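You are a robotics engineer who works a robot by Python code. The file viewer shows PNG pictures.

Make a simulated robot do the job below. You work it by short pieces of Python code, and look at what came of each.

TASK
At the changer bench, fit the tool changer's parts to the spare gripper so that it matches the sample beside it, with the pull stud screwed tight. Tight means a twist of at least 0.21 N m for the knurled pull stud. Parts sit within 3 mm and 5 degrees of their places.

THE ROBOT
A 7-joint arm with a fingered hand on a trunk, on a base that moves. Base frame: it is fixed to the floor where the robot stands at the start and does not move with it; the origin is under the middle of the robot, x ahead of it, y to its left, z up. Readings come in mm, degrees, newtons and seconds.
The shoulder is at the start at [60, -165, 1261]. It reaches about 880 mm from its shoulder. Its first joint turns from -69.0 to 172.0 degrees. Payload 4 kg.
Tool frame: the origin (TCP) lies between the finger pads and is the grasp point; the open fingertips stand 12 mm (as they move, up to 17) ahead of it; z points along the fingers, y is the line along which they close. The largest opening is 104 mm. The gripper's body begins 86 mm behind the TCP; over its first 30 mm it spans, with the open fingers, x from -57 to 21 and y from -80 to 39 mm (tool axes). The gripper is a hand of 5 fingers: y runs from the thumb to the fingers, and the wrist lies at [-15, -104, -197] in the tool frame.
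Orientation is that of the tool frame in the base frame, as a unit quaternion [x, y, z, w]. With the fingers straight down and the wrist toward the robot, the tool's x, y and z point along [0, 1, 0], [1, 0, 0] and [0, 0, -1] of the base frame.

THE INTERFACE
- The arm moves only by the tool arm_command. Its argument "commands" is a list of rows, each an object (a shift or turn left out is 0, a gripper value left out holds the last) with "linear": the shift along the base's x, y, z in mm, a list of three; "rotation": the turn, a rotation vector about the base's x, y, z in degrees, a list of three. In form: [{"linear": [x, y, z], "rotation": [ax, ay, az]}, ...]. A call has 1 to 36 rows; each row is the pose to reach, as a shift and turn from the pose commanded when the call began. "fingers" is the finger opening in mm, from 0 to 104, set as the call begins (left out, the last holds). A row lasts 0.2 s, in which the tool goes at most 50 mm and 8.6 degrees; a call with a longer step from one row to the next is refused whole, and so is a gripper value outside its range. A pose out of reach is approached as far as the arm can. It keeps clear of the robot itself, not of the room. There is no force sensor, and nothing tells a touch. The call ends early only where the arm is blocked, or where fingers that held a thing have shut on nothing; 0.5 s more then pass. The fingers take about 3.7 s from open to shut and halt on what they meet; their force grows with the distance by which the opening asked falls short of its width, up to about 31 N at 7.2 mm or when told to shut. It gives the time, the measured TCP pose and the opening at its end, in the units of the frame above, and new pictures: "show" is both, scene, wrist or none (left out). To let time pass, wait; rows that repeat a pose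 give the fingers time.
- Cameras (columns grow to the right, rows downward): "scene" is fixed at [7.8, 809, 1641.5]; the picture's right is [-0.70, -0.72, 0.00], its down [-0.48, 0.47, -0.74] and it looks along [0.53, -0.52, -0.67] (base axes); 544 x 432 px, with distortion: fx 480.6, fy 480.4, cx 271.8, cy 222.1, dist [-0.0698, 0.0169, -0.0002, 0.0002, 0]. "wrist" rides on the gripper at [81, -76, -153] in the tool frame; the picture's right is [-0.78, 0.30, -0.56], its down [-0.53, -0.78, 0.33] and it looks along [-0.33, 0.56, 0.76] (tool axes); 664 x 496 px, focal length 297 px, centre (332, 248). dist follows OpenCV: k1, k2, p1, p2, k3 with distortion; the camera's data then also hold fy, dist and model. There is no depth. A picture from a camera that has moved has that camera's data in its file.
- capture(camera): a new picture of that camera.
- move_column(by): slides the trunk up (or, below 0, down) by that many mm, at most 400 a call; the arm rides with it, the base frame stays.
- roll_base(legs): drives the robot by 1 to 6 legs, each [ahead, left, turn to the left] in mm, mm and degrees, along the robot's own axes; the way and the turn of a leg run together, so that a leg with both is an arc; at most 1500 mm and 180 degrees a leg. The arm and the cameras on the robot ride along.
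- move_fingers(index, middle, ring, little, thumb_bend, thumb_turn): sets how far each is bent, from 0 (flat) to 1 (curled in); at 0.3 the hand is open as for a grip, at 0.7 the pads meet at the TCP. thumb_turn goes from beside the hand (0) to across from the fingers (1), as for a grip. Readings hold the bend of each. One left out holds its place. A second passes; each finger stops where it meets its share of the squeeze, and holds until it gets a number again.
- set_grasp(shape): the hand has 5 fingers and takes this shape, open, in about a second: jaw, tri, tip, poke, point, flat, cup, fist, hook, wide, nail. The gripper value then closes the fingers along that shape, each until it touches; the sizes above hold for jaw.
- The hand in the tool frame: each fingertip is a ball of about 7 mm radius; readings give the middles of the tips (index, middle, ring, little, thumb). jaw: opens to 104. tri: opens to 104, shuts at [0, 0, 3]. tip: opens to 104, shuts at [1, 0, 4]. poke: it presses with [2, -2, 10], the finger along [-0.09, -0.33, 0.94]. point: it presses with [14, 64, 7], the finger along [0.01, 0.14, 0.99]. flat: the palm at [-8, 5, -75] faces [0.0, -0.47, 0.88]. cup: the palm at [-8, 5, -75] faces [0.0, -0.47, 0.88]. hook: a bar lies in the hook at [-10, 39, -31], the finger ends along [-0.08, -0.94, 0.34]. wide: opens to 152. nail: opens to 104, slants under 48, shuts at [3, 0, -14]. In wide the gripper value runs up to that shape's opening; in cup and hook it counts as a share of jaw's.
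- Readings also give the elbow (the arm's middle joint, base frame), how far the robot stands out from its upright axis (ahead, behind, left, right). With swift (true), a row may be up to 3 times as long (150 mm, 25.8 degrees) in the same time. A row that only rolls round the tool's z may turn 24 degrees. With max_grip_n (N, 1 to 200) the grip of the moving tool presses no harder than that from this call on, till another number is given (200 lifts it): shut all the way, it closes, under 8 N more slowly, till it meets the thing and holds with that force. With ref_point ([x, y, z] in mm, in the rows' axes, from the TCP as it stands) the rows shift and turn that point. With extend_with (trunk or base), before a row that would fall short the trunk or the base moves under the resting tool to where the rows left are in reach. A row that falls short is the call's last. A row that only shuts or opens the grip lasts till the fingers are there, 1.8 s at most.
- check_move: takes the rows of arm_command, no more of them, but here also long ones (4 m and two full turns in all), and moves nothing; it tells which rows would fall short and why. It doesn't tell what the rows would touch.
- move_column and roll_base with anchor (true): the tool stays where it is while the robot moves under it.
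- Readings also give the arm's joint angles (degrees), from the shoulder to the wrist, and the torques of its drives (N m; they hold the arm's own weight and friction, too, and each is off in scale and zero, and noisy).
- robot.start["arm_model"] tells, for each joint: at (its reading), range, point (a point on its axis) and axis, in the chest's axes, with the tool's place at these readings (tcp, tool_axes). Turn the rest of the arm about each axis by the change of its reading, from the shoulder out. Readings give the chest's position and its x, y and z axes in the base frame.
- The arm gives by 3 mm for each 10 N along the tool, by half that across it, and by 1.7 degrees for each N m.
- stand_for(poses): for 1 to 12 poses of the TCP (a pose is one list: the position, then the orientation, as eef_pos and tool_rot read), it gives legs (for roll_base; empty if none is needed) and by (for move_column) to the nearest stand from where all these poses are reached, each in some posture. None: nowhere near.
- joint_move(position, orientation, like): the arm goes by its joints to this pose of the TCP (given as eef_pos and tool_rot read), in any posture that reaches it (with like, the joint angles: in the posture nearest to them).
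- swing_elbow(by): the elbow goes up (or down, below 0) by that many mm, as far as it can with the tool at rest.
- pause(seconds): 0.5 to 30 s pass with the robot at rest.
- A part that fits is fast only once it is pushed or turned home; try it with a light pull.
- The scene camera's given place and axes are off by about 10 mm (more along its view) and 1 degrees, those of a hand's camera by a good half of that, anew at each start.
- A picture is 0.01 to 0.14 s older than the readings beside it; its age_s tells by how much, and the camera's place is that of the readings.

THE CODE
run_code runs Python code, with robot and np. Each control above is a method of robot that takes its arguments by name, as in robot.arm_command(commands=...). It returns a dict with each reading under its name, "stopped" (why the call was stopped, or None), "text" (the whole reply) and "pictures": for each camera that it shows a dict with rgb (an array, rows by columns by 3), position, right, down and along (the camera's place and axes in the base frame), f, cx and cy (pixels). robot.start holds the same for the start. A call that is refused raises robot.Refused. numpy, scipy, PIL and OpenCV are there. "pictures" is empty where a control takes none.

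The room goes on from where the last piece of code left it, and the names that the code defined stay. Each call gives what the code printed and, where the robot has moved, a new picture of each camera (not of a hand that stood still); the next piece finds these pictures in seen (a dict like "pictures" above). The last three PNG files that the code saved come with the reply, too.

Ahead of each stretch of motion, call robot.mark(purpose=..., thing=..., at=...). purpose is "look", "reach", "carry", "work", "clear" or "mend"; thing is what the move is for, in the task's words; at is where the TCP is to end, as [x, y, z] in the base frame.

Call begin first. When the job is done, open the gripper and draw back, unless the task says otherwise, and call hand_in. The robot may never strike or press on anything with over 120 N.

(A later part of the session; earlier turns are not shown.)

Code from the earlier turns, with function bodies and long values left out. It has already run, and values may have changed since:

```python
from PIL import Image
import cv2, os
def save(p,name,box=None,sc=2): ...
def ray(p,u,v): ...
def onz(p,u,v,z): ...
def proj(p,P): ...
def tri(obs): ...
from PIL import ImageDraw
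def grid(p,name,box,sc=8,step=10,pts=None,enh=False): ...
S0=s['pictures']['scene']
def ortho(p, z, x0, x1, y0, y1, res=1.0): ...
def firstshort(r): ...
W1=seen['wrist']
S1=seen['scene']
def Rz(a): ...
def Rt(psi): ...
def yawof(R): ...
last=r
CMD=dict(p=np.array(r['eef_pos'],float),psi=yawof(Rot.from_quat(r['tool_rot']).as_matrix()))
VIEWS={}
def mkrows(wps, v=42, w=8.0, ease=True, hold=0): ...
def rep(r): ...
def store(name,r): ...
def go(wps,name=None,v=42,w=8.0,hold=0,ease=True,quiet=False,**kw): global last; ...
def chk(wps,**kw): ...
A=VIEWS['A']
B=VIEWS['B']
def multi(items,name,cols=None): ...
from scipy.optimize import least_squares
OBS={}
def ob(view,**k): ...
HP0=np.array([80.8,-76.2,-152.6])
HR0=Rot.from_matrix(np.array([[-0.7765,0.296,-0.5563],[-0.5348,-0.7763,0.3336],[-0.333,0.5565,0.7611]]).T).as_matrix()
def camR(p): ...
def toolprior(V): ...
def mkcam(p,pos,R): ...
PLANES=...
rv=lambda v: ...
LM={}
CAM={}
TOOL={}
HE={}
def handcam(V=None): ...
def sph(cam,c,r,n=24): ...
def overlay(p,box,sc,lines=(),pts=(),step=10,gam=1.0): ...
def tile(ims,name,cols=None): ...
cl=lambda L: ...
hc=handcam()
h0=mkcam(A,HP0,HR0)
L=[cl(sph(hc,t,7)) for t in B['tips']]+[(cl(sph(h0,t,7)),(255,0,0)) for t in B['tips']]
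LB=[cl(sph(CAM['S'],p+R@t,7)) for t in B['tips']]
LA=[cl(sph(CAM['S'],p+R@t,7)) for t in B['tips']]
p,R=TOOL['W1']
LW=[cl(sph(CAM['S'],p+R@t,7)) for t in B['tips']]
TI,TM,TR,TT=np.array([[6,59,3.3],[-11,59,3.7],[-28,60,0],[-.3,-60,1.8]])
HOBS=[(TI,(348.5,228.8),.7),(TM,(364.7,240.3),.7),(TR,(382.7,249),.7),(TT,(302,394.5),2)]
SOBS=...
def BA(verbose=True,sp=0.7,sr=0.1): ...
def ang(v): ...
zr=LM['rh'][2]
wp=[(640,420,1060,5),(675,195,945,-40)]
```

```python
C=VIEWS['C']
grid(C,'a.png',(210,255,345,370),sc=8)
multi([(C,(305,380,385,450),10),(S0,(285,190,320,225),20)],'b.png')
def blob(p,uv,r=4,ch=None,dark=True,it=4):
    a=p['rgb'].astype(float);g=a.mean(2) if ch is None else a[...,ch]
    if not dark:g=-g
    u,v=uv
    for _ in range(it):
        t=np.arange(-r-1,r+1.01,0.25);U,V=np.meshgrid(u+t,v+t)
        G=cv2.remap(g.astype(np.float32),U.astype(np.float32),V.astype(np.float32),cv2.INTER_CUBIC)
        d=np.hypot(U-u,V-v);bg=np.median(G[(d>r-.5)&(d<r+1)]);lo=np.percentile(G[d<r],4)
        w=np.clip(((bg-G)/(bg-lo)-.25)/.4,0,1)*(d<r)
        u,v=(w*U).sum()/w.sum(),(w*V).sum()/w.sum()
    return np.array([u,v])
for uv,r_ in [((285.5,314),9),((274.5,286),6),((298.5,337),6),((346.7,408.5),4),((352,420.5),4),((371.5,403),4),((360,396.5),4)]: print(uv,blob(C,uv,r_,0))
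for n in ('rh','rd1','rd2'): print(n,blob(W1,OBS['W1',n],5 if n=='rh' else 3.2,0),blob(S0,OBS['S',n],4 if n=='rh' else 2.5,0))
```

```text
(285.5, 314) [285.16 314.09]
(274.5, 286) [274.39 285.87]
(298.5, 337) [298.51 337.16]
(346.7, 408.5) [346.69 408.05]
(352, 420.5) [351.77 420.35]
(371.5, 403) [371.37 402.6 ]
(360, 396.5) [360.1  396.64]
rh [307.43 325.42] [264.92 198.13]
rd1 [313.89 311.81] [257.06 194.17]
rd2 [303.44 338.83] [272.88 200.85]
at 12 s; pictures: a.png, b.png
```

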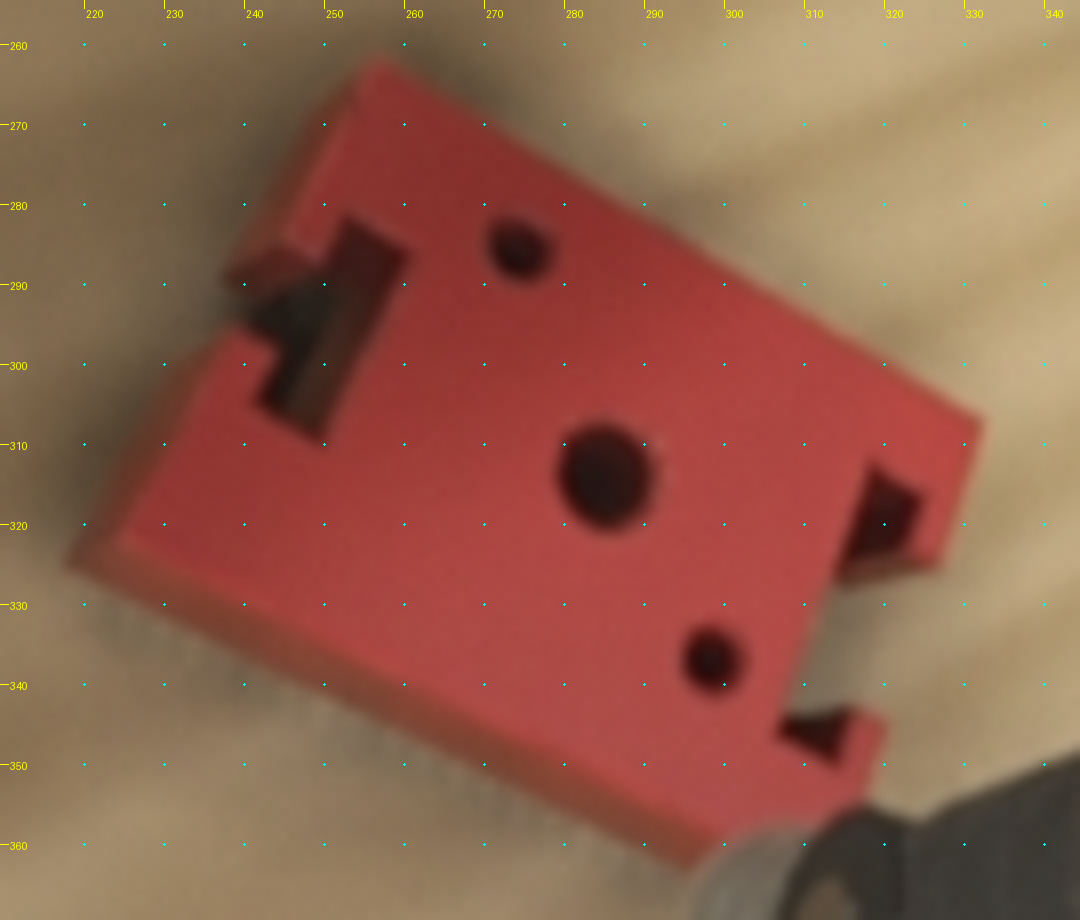

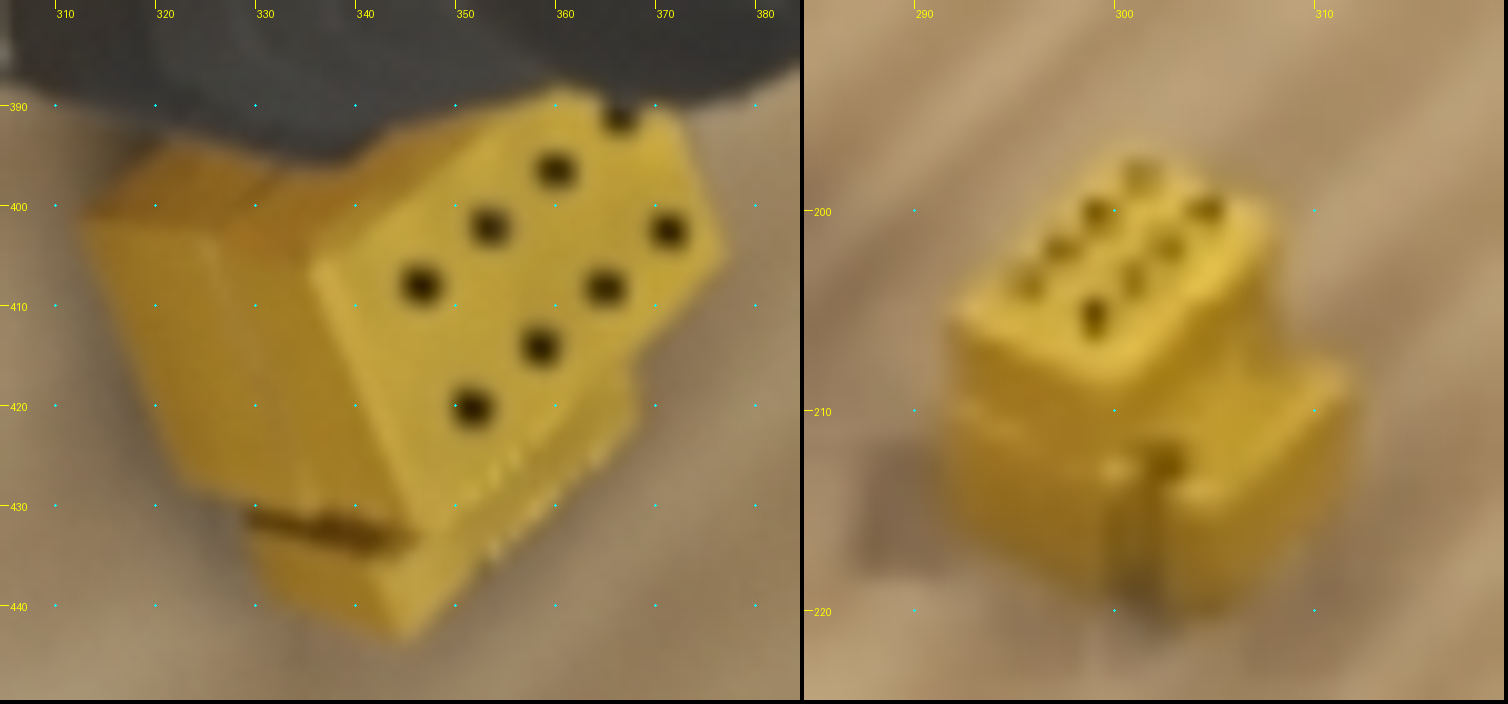

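```python
ob('C',rh=(285.16,314.09),rd1=(274.39,285.87),rd2=(298.51,337.16),y8=(346.69,408.05),y4=(351.77,420.35),y1=(371.37,402.6),y6=(360.1,396.64),
   rFL=(256.3,261.3),rFR=(332.8,307.2),rNL=(223.5,322.5),corner=(444.6,418))
ob('S',y8=(295.7,203.7),y4=(299,205.3),y1=(304.7,200),y6=(299.2,200.1),rFL=(247.7,191.9),rFR=(280.3,190.2),rNL=(248.5,206.2),rNR=(282.2,204.2),rh=(264.92,198.13),rd1=(257.06,194.17),rd2=(272.88,200.85),corner=(360.2,201.7))
ob('W1',rNL=(287,302.5),rFL=(316,297.5),rFR=(326.8,347),rNR=(297.5,356.3),rh=(307.43,325.42),rd2=(303.44,338.83))
PLANES[2]+=['rFL','rFR','rNL','rNR'];PLANES.append(['y1','y4','y6','y8'])
BA(verbose=['rh','rd1','rd2','rFL','rFR','rNL','rNR','y1','y4','y6','y8','corner','ghole','gsNL','bp1','sd2','sy1'])
pc=LM['rh'];pyaw=ang(LM['rFL']+LM['rNL']-LM['rFR']-LM['rNR'])-90;print('plate yaw',pyaw)
loc=lambda P,c,y:Rz(-y)@(P-c)
for n in ['rd1','rd2','rFL','rFR','rNL','rNR']:print(n,loc(LM[n],pc,pyaw))
for uv in [(252.7,281.3),(261,286.2),(249.7,310.3),(240.8,305.3),(244.5,298),(249.3,288.3),(238.8,294.8),(244.3,285),(318.3,312),(325,316.5),(306.5,346.3),(314,350.5),(327,325.7),(320.5,344.5)]:print(uv,loc(onz(CAM['C'],*uv,pc[2]),pc,pyaw))
GY=13.25;G=LM['ghole']
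for h in (0,8,10):print('pins',h,loc(onz(CAM['A'],219.5,233.5,G[2]+h),G,GY),loc(onz(CAM['A'],213,275.2,G[2]+h),G,GY))
print('pin bases',loc(onz(CAM['A'],216.5,237,G[2]),G,GY),loc(onz(CAM['A'],210,278.2,G[2]),G,GY))
for h in (20,22,24,26): print(h,proj(CAM['C'],LM['rNL']-[0,0,h]),proj(CAM['S'],LM['rNL']-[0,0,h]))
```

```text
cost 41.2 HE [ 4.64 -7.9  -4.93 -0.11  0.5  -0.27] sd [0.62 0.77 0.7  0.12 0.12 0.09] S [-19.79   1.23   1.67  -0.74  -1.11   0.65] df -0.25
extra [-0.13 -1.02 -0.61  0.04  0.56  0.5  -0.2  -0.62 -0.2   0.77 -0.01 -0.15  1.08 -0.    0.28 -0.32  0.59 -1.5 ]
W1 rms 0.13 worst tsFL [-0.29 -0.05] [ 0.92  1.04 -0.04  0.07 -0.07 -0.01] 
A rms 0.11 worst tsFL [0.37 0.08] [-0.5   0.23  0.2  -0.03 -0.04 -0.02] tool-cmd [-2.15  0.31 -0.15] -0.38 tilt [-0.07 -0.06]
B rms 0.07 worst ssNR [-0.19  0.08] [ 0.05 -0.3  -0.11 -0.07 -0.01  0.04] tool-cmd [0.27 1.88 0.14] -0.16 tilt [ 0.04 -0.02]
C rms 0.05 worst rFR [-0.14  0.05] [-0.31 -0.92 -0.05  0.   -0.   -0.03] tool-cmd [ 1.04 -1.13 -1.34] -0.14 tilt [-0.27  0.18]
S rms 0.13 worst ghole [-0.12  0.5 ]  
bp1 [592.71 424.18 890.75] [0.72 0.63 1.31]
corner [515.74  14.55 848.43] [0.96 1.41 1.47]
ghole [571.17 644.21 932.72] [0.85 0.58 1.28]
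gsNL [513.29 721.49 857.29] [0.86 0.73 1.44]
rFL [724.48 210.02 873.76] [0.86 1.04 1.45]
rFR [671.5  146.48 873.77] [0.77 1.17 1.43]
rNL [681.67 245.59 873.78] [0.75 0.89 1.44]
rNR [628.53 181.94 873.78] [0.75 1.06 1.44]
rd1 [701.42 199.18 873.82] [0.8  1.05 1.45]
rd2 [655.23 188.66 873.69] [0.72 1.03 1.43]
rh [676.36 195.55 873.71] [0.75 1.03 1.43]
sd2 [552.9  927.94 957.1 ] [1.18 1.26 1.43]
sy1 [560.24 898.56 974.1 ] [1.15 1.1  1.33]
y1 [587.5  146.07 890.31] [0.73 1.07 1.26]
y4 [583.57 169.75 890.35] [0.71 1.   1.26]
y6 [596.04 155.83 890.43] [0.72 1.05 1.26]
y8 [593.36 171.33 890.33] [0.71 1.   1.26]
plate yaw -39.84060663717256
rd1 [16.92 18.84  0.11]
rd2 [-11.81 -18.82  -0.02]
rFL [27.68 41.94  0.05]
rFR [ 27.71 -40.79   0.06]
rNL [-27.98  41.83   0.07]
rNR [-28.01 -41.09   0.06]
(252.7, 281.3) [10.81 36.88  0.  ]
(261, 286.2) [10.7  28.94  0.  ]
(249.7, 310.3) [-11.08  28.41   0.  ]
(240.8, 305.3) [-10.9   36.42   0.  ]
(244.5, 298) [-4.5 36.5  0. ]
(249.3, 288.3) [ 4.28 36.69  0.  ]
(238.8, 294.8) [-4.43 41.61  0.  ]
(244.3, 285) [ 4.64 41.45  0.  ]
(318.3, 312) [ 16.46 -28.39   0.  ]
(325, 316.5) [ 15.96 -36.29   0.  ]
(306.5, 346.3) [-15.37 -28.72   0.  ]
(314, 350.5) [-15.57 -36.73   0.  ]
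(327, 325.7) [  9.31 -41.21   0.  ]
(320.5, 344.5) [ -8.44 -40.89   0.  ]
pins 0 [22.58 21.49  0.  ] [ -7.1  -17.79   0.  ]
pins 8 [19.03 19.55  8.  ] [ -9.9  -18.75   8.  ]
pins 10 [18.15 19.06 10.  ] [-10.6  -18.99  10.  ]
pin bases [17.48 19.04  0.  ] [-11.37 -19.26   0.  ]
20 [[216.29 325.91]] [[248.98 212.46]]
22 [[215.62 326.23]] [[249.02 213.06]]
24 [[214.95 326.54]] [[249.06 213.66]]
26 [[214.29 326.85]] [[249.11 214.26]]
at 12 s; pictures: none, as the robot has not moved
```

```python
cA,cB,cS,cC,cW=[CAM[k] for k in ('A','B','S','C','W1')]
print('sample top NR',tri([(cA,132,74.5),(cB,272.3,286.3)]))
print('sample top FR',tri([(cA,186.5,74.3),(cB,318.2,287)]))
print('sample plate NR top',tri([(cA,124,36.3),(cB,282.3,256.7)]))
print('sample plate NR bot',tri([(cA,123.2,50.8),(cB,274.8,261)]))
print('sample yel NR bot',tri([(cA,142,69),(cB,283,281.5)]))
print('sample yel NR mid',tri([(cA,144,54.5),(cB,290.5,277.5)]))
print('sample yel NR top',tri([(cA,145,43.5),(cB,297.3,273.3)]))
print('sample yel FR top',tri([(cA,178.7,45),(cB,325.7,274.7)]))
print('sample yel NL top',tri([(cA,134,23.8),(cB,296,253.7)]))
print('red NL bot',tri([(cC,217.5,325.3),(cS,249,212.5),(cW,282,305)]))
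print('yel bot',tri([(cC,312.3,401.3),(cS,291.8,215.7)]))
print('yel top',tri([(cC,335.5,406),(cS,291.8,204.7)]))
print('blue tongue bot',tri([(cA,244.5,437.5),(cS,214.8,279)]),tri([(cA,237.3,458.5),(cS,224.7,278.3)]))
print('blue tongue top',tri([(cA,249.8,440.7),(cS,214.3,272.7),(cW,124.3,263.3)]))
print('base bot',tri([(cA,198.5,368.8),(cS,187.7,311.8),(cW,34,228)]))
```

```text
sample top NR (array([545.81, 871.71, 934.85]), [0.16, 0.16])
sample top FR (array([607.98, 887.88, 933.28]), [0.08, 0.08])
sample plate NR top (array([543.55, 901.87, 955.31]), [0.02, 0.02])
sample plate NR bot (array([543.41, 903.  , 935.08]), [0.15, 0.15])
sample yel NR bot (array([557.26, 880.36, 936.56]), [0.11, 0.11])
sample yel NR mid (array([557.2 , 879.81, 957.28]), [0.4, 0.4])
sample yel NR top (array([557.94, 881.33, 970.51]), [0.11, 0.11])
sample yel FR top (array([593.59, 889.89, 971.37]), [0.41, 0.41])
sample yel NL top (array([552.02, 902.51, 972.7 ]), [0.06, 0.06])
red NL bot (array([682.18, 244.56, 852.89]), [0.29, 0.45, 0.22])
yel bot (array([598.88, 178.7 , 852.52]), [0.18, 0.18])
yel top (array([598.22, 179.79, 889.12]), [0.26, 0.26])
blue tongue bot (array([575.17, 440.48, 850.65]), [0.29, 0.29]) (array([561.02, 424.59, 851.43]), [0.0, 0.0])
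blue tongue top (array([574.11, 440.42, 871.84]), [0.18, 0.15, 0.24])
base bot (array([546.73, 535.63, 850.32]), [0.69, 0.53, 0.43])
at 12 s; pictures: none, as the robot has not moved
```

```python
def grip(f,n=3,name=None,**kw):
    global last
    if name: kw['show']='both'
    r=robot.arm_command(commands=[{'linear':[0,0,0]}]*n,fingers=f,**kw);last=r
    if name: store(name,r)
    rep(r);print('   tips',[r['fingertips'][i] for i in (0,1,4)],r['bend']);return r
robot.mark(purpose="reach",thing="red changer plate",at=[676,196,869])
go((675.9,196.4,869.5,-39.8),v=30)
r=grip(44,1,'D')
print(r['text'])
save(VIEWS['D'],'a.png',box=(230,190,450,410),sc=5)
```

```text
t 14.4 stopped None eef [676.6, 197.1, 870.7] yaw -39.95 z-axis [-0.35  0.21] | cmd [675.9 196.4 869.5] -39.8 err [0.7 0.7 1.2] open 78.9
   j [54.8, 66.9, -79.8, 102.9, -147.0, 75.9, -78.0] tq [8.82, 4.67, 6.55, 0.82, -0.47, 0.12, -0.05] trunk [-756.0, 154.0]
t 15.9 stopped None eef [677.1, 197.1, 870.7] yaw -39.95 z-axis [-0.35  0.21] | cmd [675.9 196.4 869.5] -39.8 err [1.2 0.7 1.2] open 42.8
   j [54.9, 66.8, -79.8, 102.8, -147.0, 75.9, -78.1] tq [8.42, 4.64, 6.4, 0.97, -0.53, 0.12, -0.01] trunk [-756.0, 154.0]
   tips [[8.9, 28.9, 4.9], [-8.8, 27.6, 2.8], [0.3, -29.4, 3.5]] [0.54, 0.54, 0.95, 0.96, 0.53, 1.0]
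time: 15.9
eef_pos: [677.1, 197.1, 870.7]
tool_rot: [0.906, 0.423, -0.002, -0.003]
opening: 42.8
shape: tri
bend: [0.54, 0.54, 0.95, 0.96, 0.53, 1.0]
fingertips: [[8.9, 28.9, 4.9], [-8.8, 27.6, 2.8], [-25.0, -6.5, -55.6], [-37.4, -8.1, -62.6], [0.3, -29.4, 3.5]]
joint angles: [54.9, 66.8, -79.8, 102.8, -147.0, 75.9, -78.1]
joint torques: [8.42, 4.64, 6.4, 0.97, -0.53, 0.12, -0.01]
elbow: [378.3, 33.4, 1180.0]
joints allow a turn about the tool's z of: [280.0, -60.0]
trunk travel left (down, up): [-756.0, 154.0]
robot x, y, heading: [93.9, 448.0, 13.0]
stands out: [560.0, 240.0, 240.0, 544.0]
chest position: [96.0, 448.4, 1261.6]
chest axes: [[0.9743, 0.225, -0.002], [-0.225, 0.9743, 0.0036], [0.0027, -0.003, 1.0]]
at 16 s; pictures: scene, wrist, a.png
```

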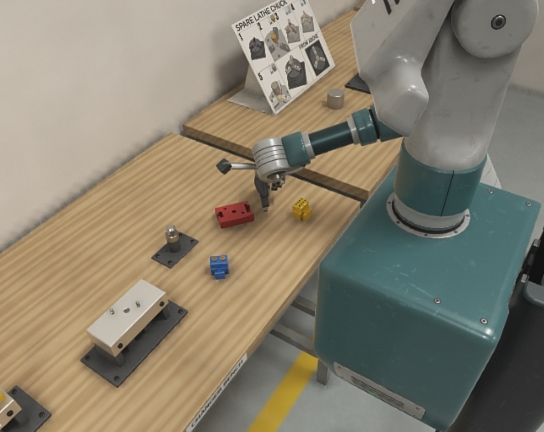

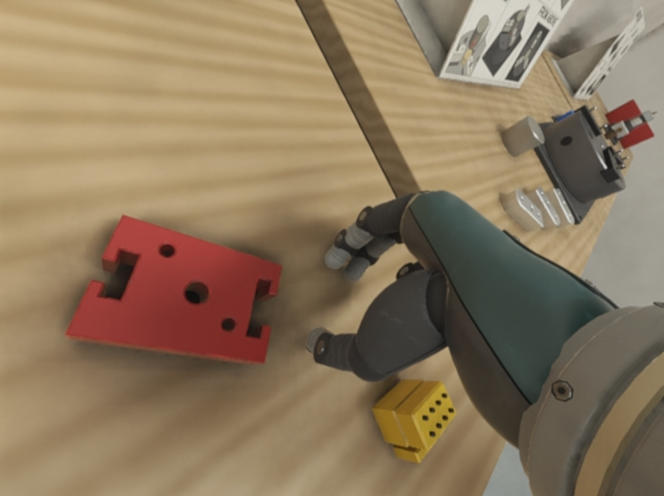

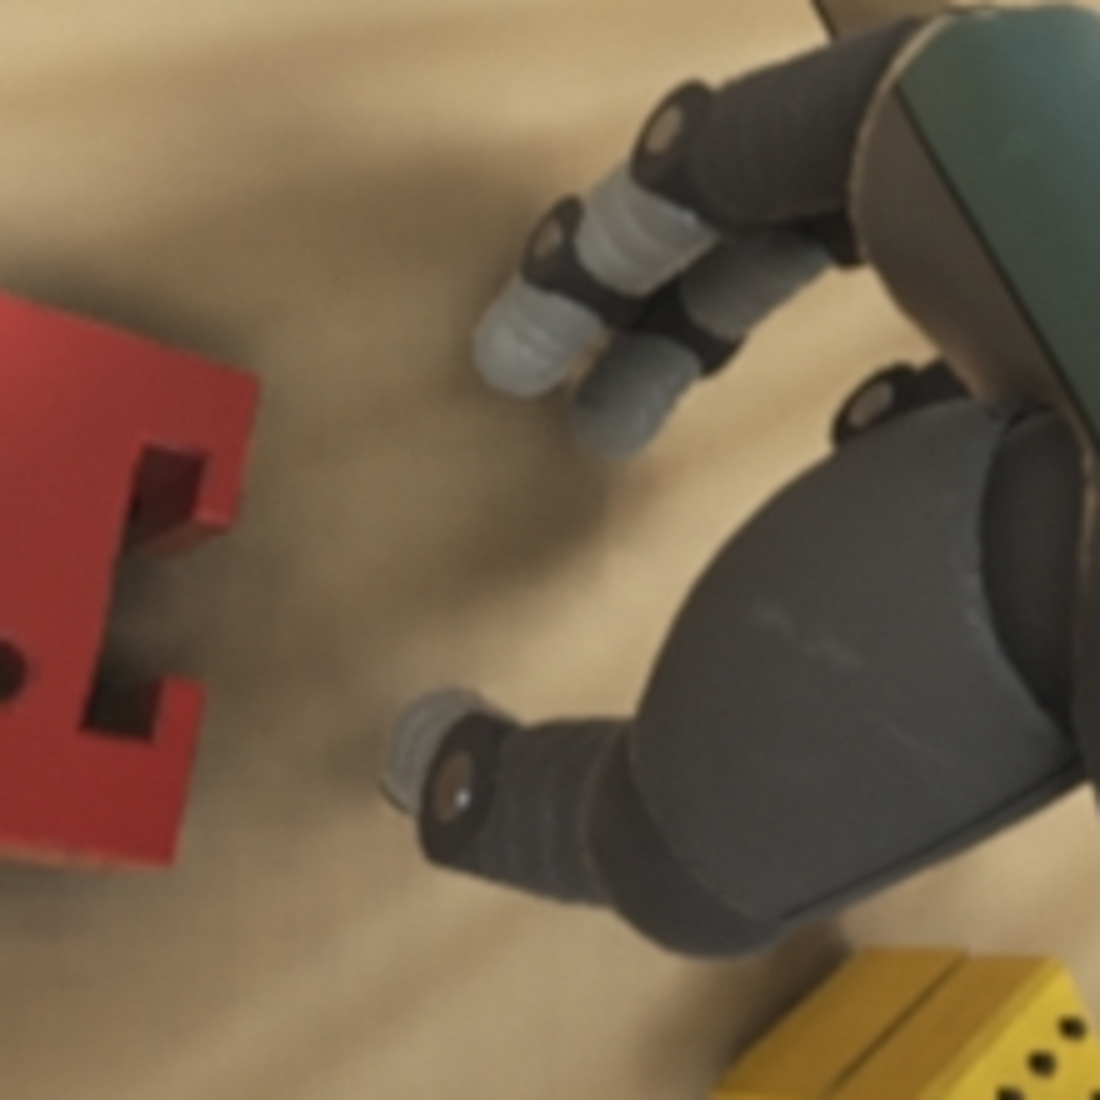

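```python
D=VIEWS['D']
grid(D,'a.png',(55,200,295,375),sc=5)
multi([(D,(365,370,465,470),7),(D['scene'],(205,190,265,235),11)],'b.png')
for uv,r_ in [((196,292.5),15),((167,250),10),((228,324),10),((426,417.5),4.5),((431.5,433),4.5),((449.5,410),4.5),((438.5,402),4.5)]: print(uv,blob(D,uv,r_,0))
```

```text
(196, 292.5) [195.99 292.99]
(167, 250) [166.72 250.49]
(228, 324) [228.   324.24]
(426, 417.5) [424.87 417.48]
(431.5, 433) [431.85 433.49]
(449.5, 410) [450.52 409.92]
(438.5, 402) [437.88 402.28]
at 16 s; pictures: a.png, b.png
```

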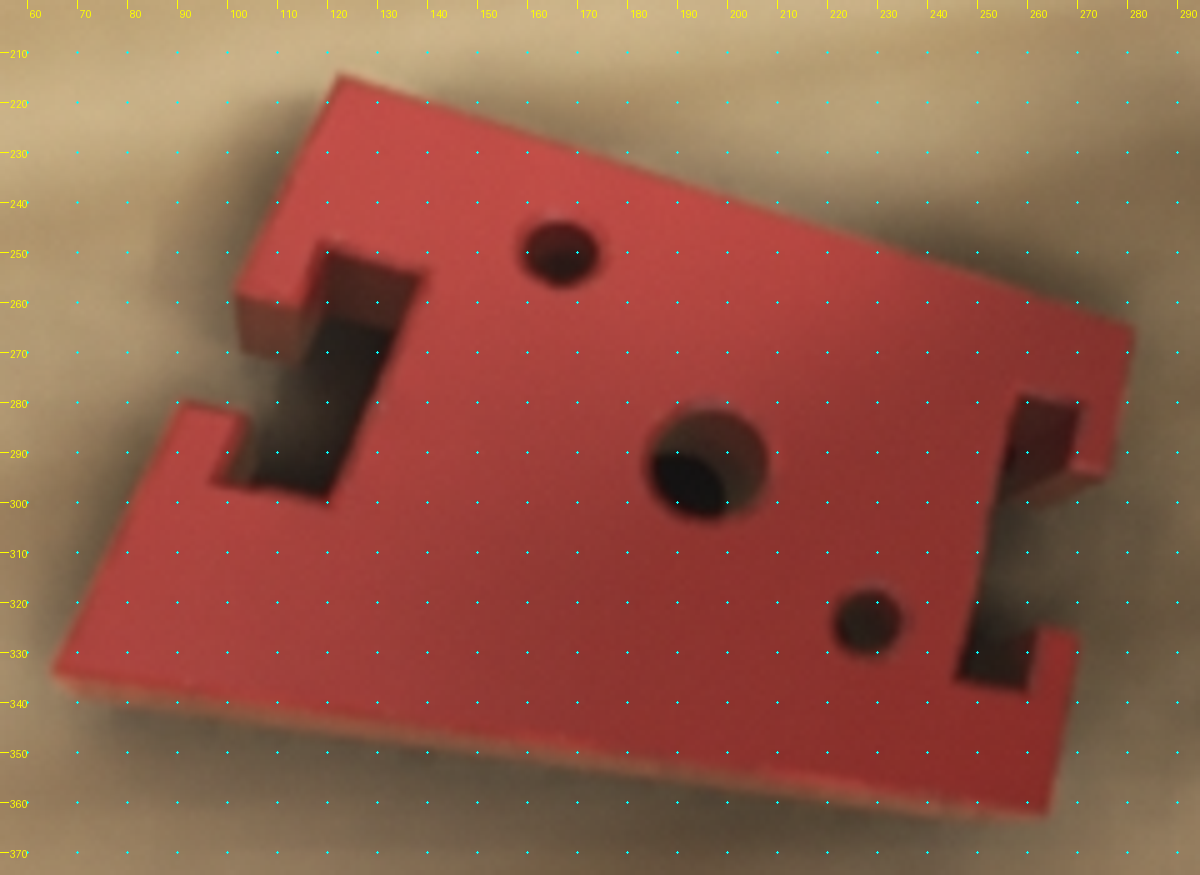

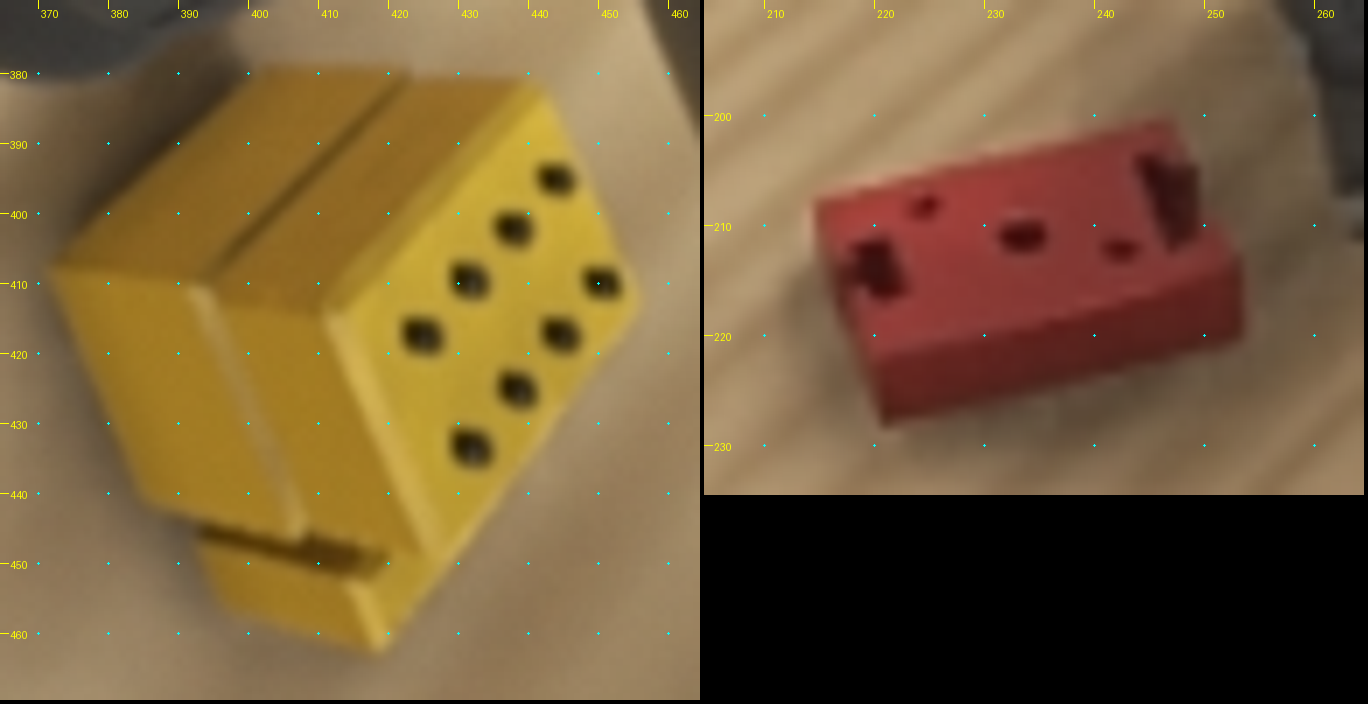

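```python
ob('D',y8=(424.87,417.48),y4=(431.85,433.49),y1=(450.52,409.92),y6=(437.88,402.28),Rh=(195.7,292.3),Rd1=(166.5,250.3),Rd2=(228,324.2),RFL=(122,213.8),RFR=(281.7,265),RNL=(64.7,334.2),RNR=(264.2,362))
SD=D['scene']
ob('S',Rh=blob(SD,(233.5,211),4,0),Rd1=blob(SD,(224.6,208.3),2.5,0),Rd2=blob(SD,(242.3,212.2),2.5,0),RFL=(214.3,207.8),RFR=(247,200.3),RNR=(253.3,213.6),RNL=(219.8,221.9))
PLANES[2]+=['Rh','Rd1','Rd2','RFL','RFR','RNL','RNR']
BA(verbose=['Rh','RFL','RFR','RNL','RNR','y1','ghole'])
pc=LM['Rh'];pyaw=ang(LM['RFL']+LM['RNL']-LM['RFR']-LM['RNR'])-90;print('plate yaw',pyaw)
for n in ['Rd1','Rd2','RFL','RFR','RNL','RNR']:print(n,loc(LM[n],pc,pyaw))
for uv in [(118.5,247),(141,253.7),(121,301.3),(96,296.3),(103.5,282),(90.7,279.5),(101.3,257.7),(113.5,261),(258.3,278.2),(271.5,280.5),(268.5,292.7),(276.5,294.5),(245,336),(260,338.3),(262.3,324.5),(270.5,326)]:print(uv,loc(onz(CAM['D'],*uv,pc[2]),pc,pyaw))
print(loc(pc,CMD['p'],CMD['psi']))
c=robot.capture(camera='scene');print(c.keys());print(blob(c['pictures']['scene'],(233.5,211),4,0),OBS['S','Rh'])
```

```text
cost 46.6 HE [ 4.8  -7.93 -5.15 -0.13  0.5  -0.24] sd [0.56 0.74 0.67 0.11 0.11 0.09] S [-19.86   1.27   1.88  -0.75  -1.1    0.68] df -0.22
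extra [-0.12 -0.91 -0.62  0.12  0.53  0.55 -0.13 -0.66 -0.28  0.71 -0.06 -0.27  1.02  0.05  0.19 -0.31  0.46 -1.45]
W1 rms 0.13 worst tsFL [-0.31 -0.05] [ 0.69  0.93 -0.06  0.06 -0.07 -0.01] 
A rms 0.11 worst tsFL [0.37 0.08] [-0.56  0.17  0.1  -0.03 -0.04 -0.02] tool-cmd [-2.21  0.25 -0.26] -0.39 tilt [-0.06 -0.06]
B rms 0.07 worst ssNR [-0.19  0.08] [ 0.11 -0.25 -0.15 -0.06 -0.02  0.04] tool-cmd [0.33 1.93 0.1 ] -0.16 tilt [ 0.05 -0.01]
C rms 0.06 worst rFR [-0.18  0.03] [-0.43 -1.03 -0.04  0.01 -0.01 -0.05] tool-cmd [ 0.92 -1.24 -1.32] -0.17 tilt [-0.26  0.19]
D rms 0.02 worst RFR [0.03 0.05] [0.27 0.13 0.14 0.01 0.01 0.02] tool-cmd [1.05 1.95 0.88] -0.14 tilt [-0.32  0.2 ]
S rms 0.14 worst ghole [-0.12  0.49]  
RFL [737.86 307.35 872.93] [0.74 0.74 1.15]
RFR [703.02 232.13 872.87] [0.61 0.86 1.15]
RNL [687.75 330.46 873.  ] [0.64 0.66 1.13]
RNR [653.37 255.38 873.02] [0.55 0.76 1.13]
Rh [695.37 281.85 872.9 ] [0.62 0.74 1.14]
ghole [570.98 644.21 932.79] [0.82 0.55 1.22]
y1 [587.2  145.88 890.01] [0.57 0.91 1.03]
plate yaw -24.726787046787905
Rd1 [16.68 18.32  0.08]
Rd2 [-11.96 -18.97   0.03]
RFL [27.93 40.93  0.03]
RFR [ 27.75 -41.96  -0.02]
RNL [-27.25  40.97   0.1 ]
RNR [-27.07 -41.6    0.12]
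(118.5, 247) [11.97 36.78  0.  ]
(141, 253.7) [11.7 27.7  0. ]
(121, 301.3) [-11.11  27.84   0.  ]
(96, 296.3) [-11.08  36.82   0.  ]
(103.5, 282) [-4.68 36.49  0.  ]
(90.7, 279.5) [-4.8  40.96  0.  ]
(101.3, 257.7) [ 5.3  40.88  0.  ]
(113.5, 261) [ 5.2  36.33  0.  ]
(258.3, 278.2) [ 15.78 -29.47   0.  ]
(271.5, 280.5) [ 16.61 -37.4    0.  ]
(268.5, 292.7) [  9.17 -36.98   0.  ]
(276.5, 294.5) [  9.35 -41.9    0.  ]
(245, 336) [-16.09 -28.83   0.  ]
(260, 338.3) [-15.89 -37.02   0.  ]
(262.3, 324.5) [ -8.69 -36.85   0.  ]
(270.5, 326) [ -8.59 -41.63   0.  ]
[-39.74  78.11   3.4 ]
dict_keys(['stopped', 'text', 'taken', 'pictures'])
[233.63 211.1 ] [233.62 211.09]
at 16 s; pictures: none, as the robot has not moved
```

```python
PC=(LM['RFL']+LM['RNL']+LM['RFR']+LM['RNR'])/4;print(PC)
robot.mark(purpose="mend",thing="red changer plate",at=[695,281,869])
go([(678,205,898,-38),(694.8,280.5,905,-24.7)],v=22,fingers=78)
r=go((694.8,280.5,868.5,-24.7),'E',v=18)
save(VIEWS['E'],'a.png',box=(230,190,450,410),sc=4)
```

```text
[695.5  281.33 872.96]
t 17.8 stopped None eef [694.5, 280.5, 905.6] yaw -25.07 z-axis [-0.35 -0.09] | cmd [694.8 280.5 905. ] -24.7 err [-0.3  0.   0.6] open 75.9
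   j [59.6, 60.8, -78.8, 105.2, -146.1, 77.1, -89.3] tq [9.21, 3.76, 6.85, 1.11, -0.52, 0.0, 0.02] trunk [-756.0, 154.0]
t 19.0 stopped None eef [693.1, 280.0, 868.7] yaw -25.07 z-axis [-0.35 -0.09] | cmd [694.8 280.5 868.5] -24.7 err [-1.7 -0.5  0.2] open 75.9
   j [56.4, 59.0, -80.3, 102.1, -149.5, 73.6, -87.0] tq [9.24, 3.83, 6.44, 1.69, -0.58, 0.02, 0.04] trunk [-756.0, 154.0]
at 19 s; pictures: scene, wrist, a.png
```

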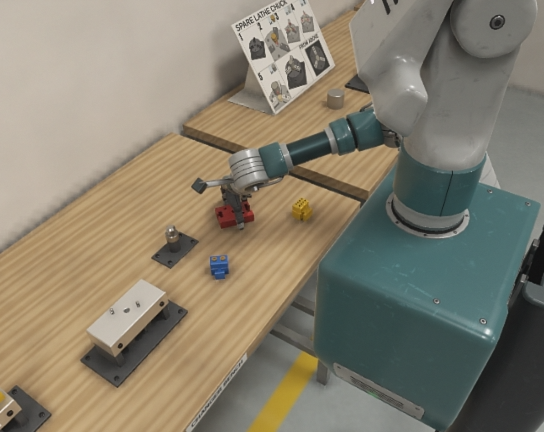

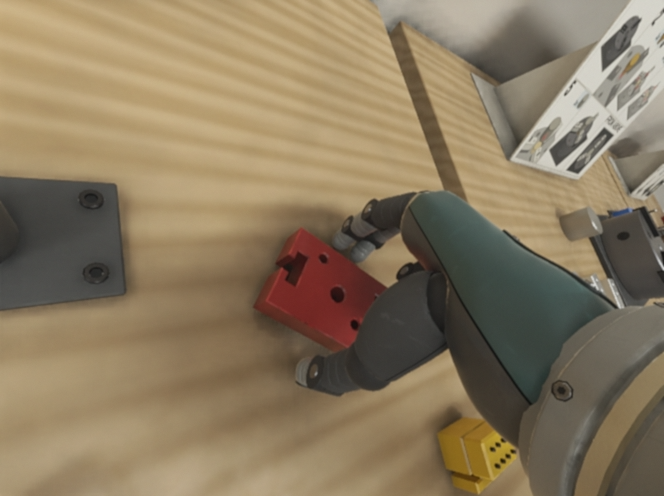

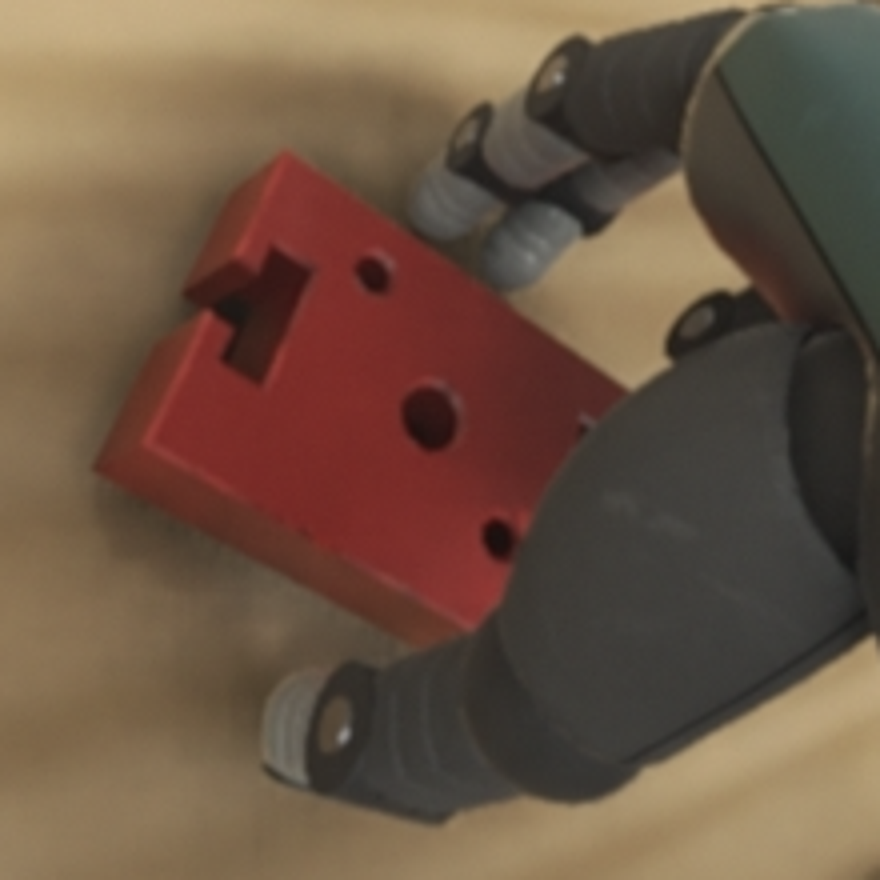

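```python
robot.mark(purpose="reach",thing="red changer plate",at=[695,281,869])
r=grip(44,1,'F',max_grip_n=20)
E=VIEWS['E'];F=VIEWS['F']
grid(E,'a.png',(245,220,395,360),sc=8)
grid(F,'b.png',(245,220,395,380),sc=8)
```

```text
t 20.3 stopped None eef [694.1, 280.1, 868.4] yaw -25.07 z-axis [-0.35 -0.09] | cmd [694.8 280.5 868.5] -24.7 err [-0.7 -0.4 -0.1] open 49.1
   j [56.4, 59.0, -80.2, 102.1, -149.5, 73.7, -87.0] tq [9.64, 3.84, 6.58, 1.53, -0.37, 0.01, -0.05] trunk [-756.0, 154.0]
   tips [[8.4, 33.2, 4.4], [-7.5, 32.7, 3.9], [-0.3, -31.7, 2.9]] [0.5, 0.5, 0.99, 1.0, 0.52, 1.0]
at 20 s; pictures: scene, wrist, a.png, b.png
```

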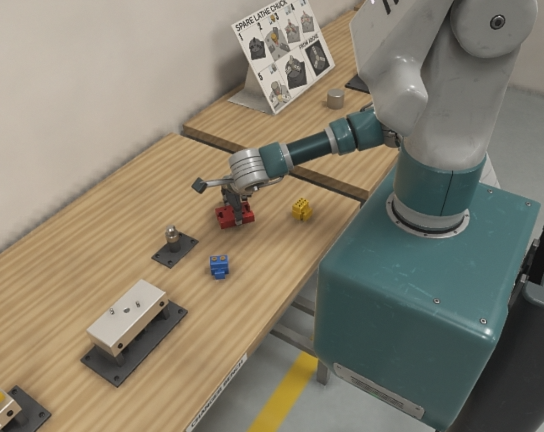

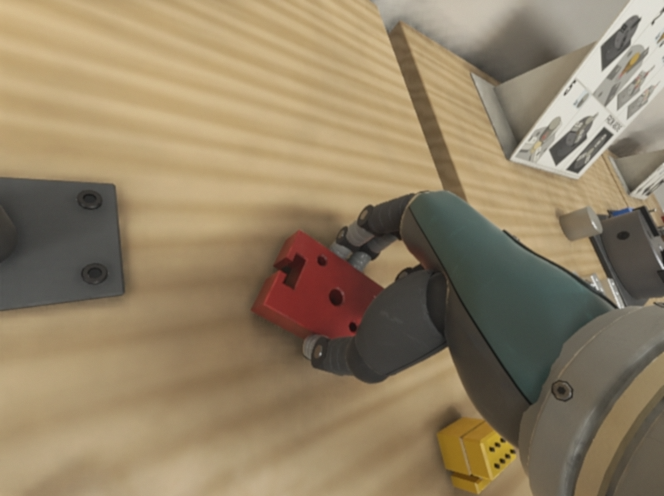

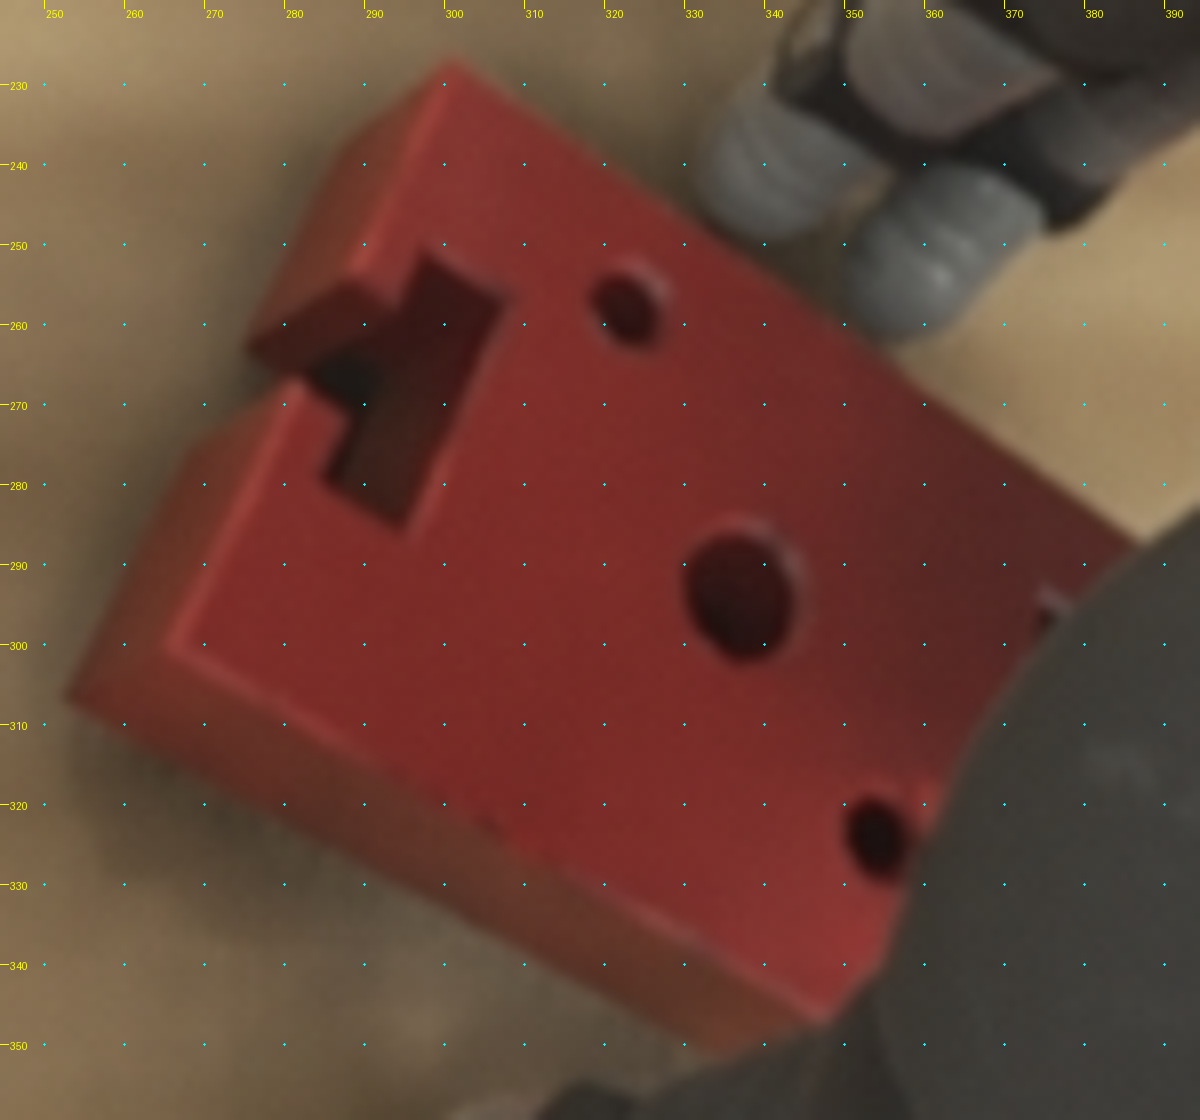

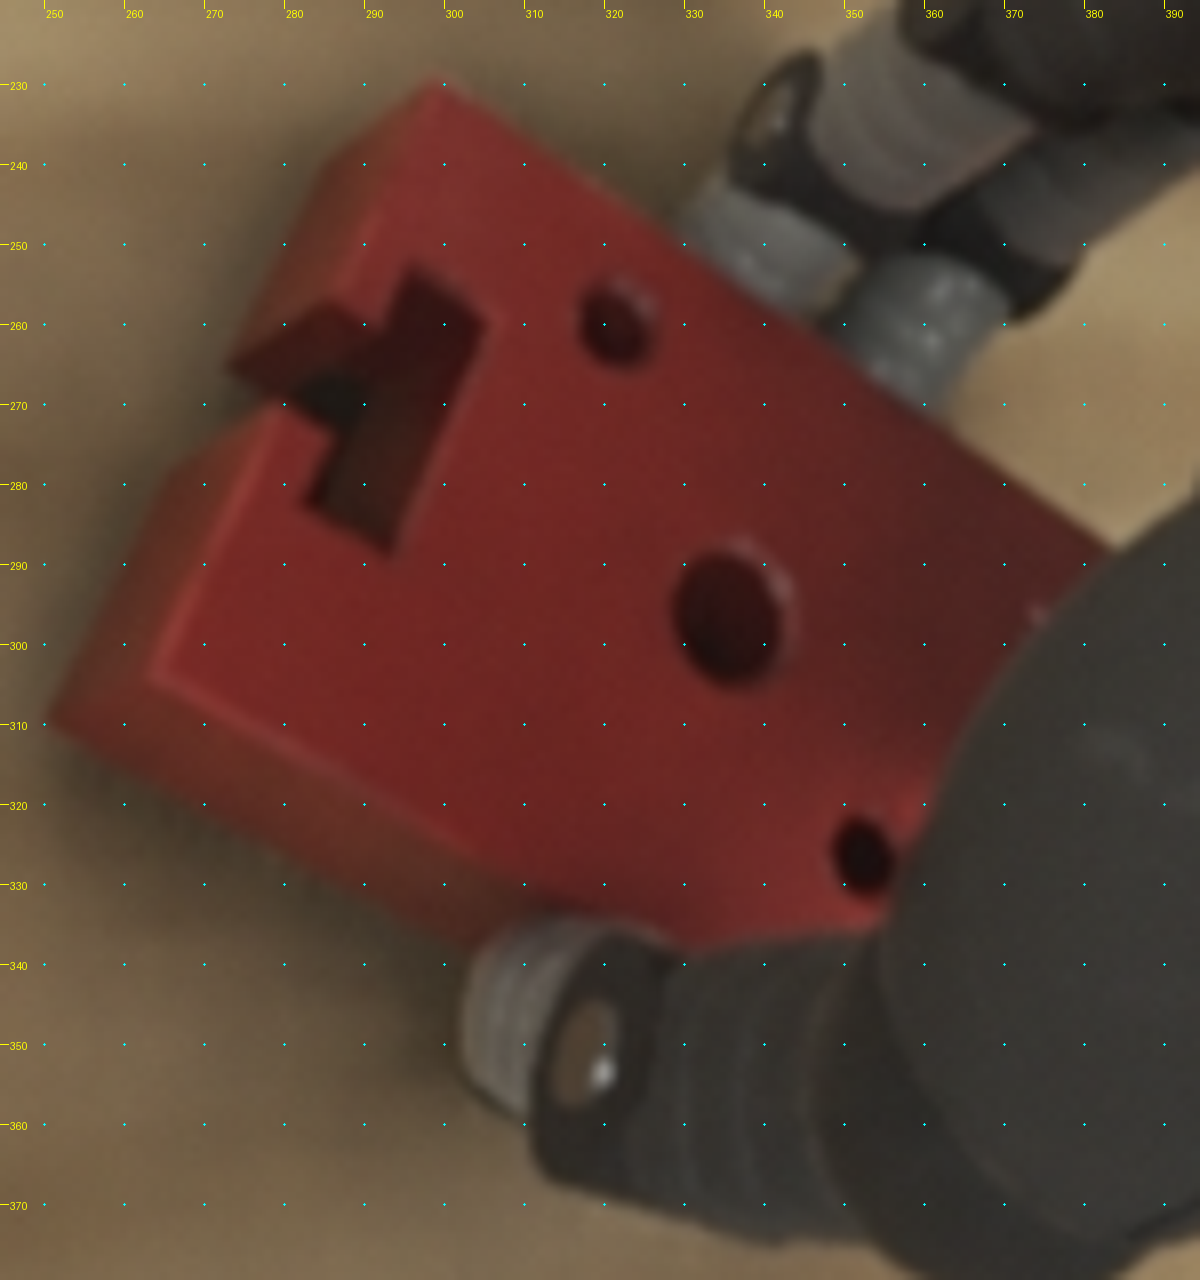

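```python
robot.mark(purpose="carry",thing="red changer plate",at=[571,644,951])
r=go([(692,287,925,-23),(640,440,995,-7),(576,630,990,12),(572,644.4,975,13.25)],'G',v=38)
print(r['fingertips'])
VG=VIEWS['G']
grid(VG,'a.png',(190,190,400,390),sc=6)
multi([(E,(65,180,130,300),6),(E,(430,410,525,496),7)],'b.png')
grid(VG['scene'],'c.png',(70,240,200,392),sc=7)
```

```text
t 23.6 stopped None eef [570.0, 645.2, 974.7] yaw 13.24 z-axis [0.07 0.09] | cmd [572.  644.4 975. ] 13.25 err [-2.   0.8 -0.3] open 47.7
   j [71.6, 18.0, -85.8, 107.7, -144.5, 92.0, -93.6] tq [12.66, -1.15, 7.93, 1.24, -0.8, -0.15, 0.07] trunk [-756.0, 154.0]
[[8.4, 32.0, 3.7], [-8.9, 32.9, 3.8], [-25.5, -5.5, -66.4], [-37.0, -5.4, -70.2], [-0.2, -33.0, 3.7]]
at 24 s; pictures: scene, wrist, a.png, b.png, c.png
```

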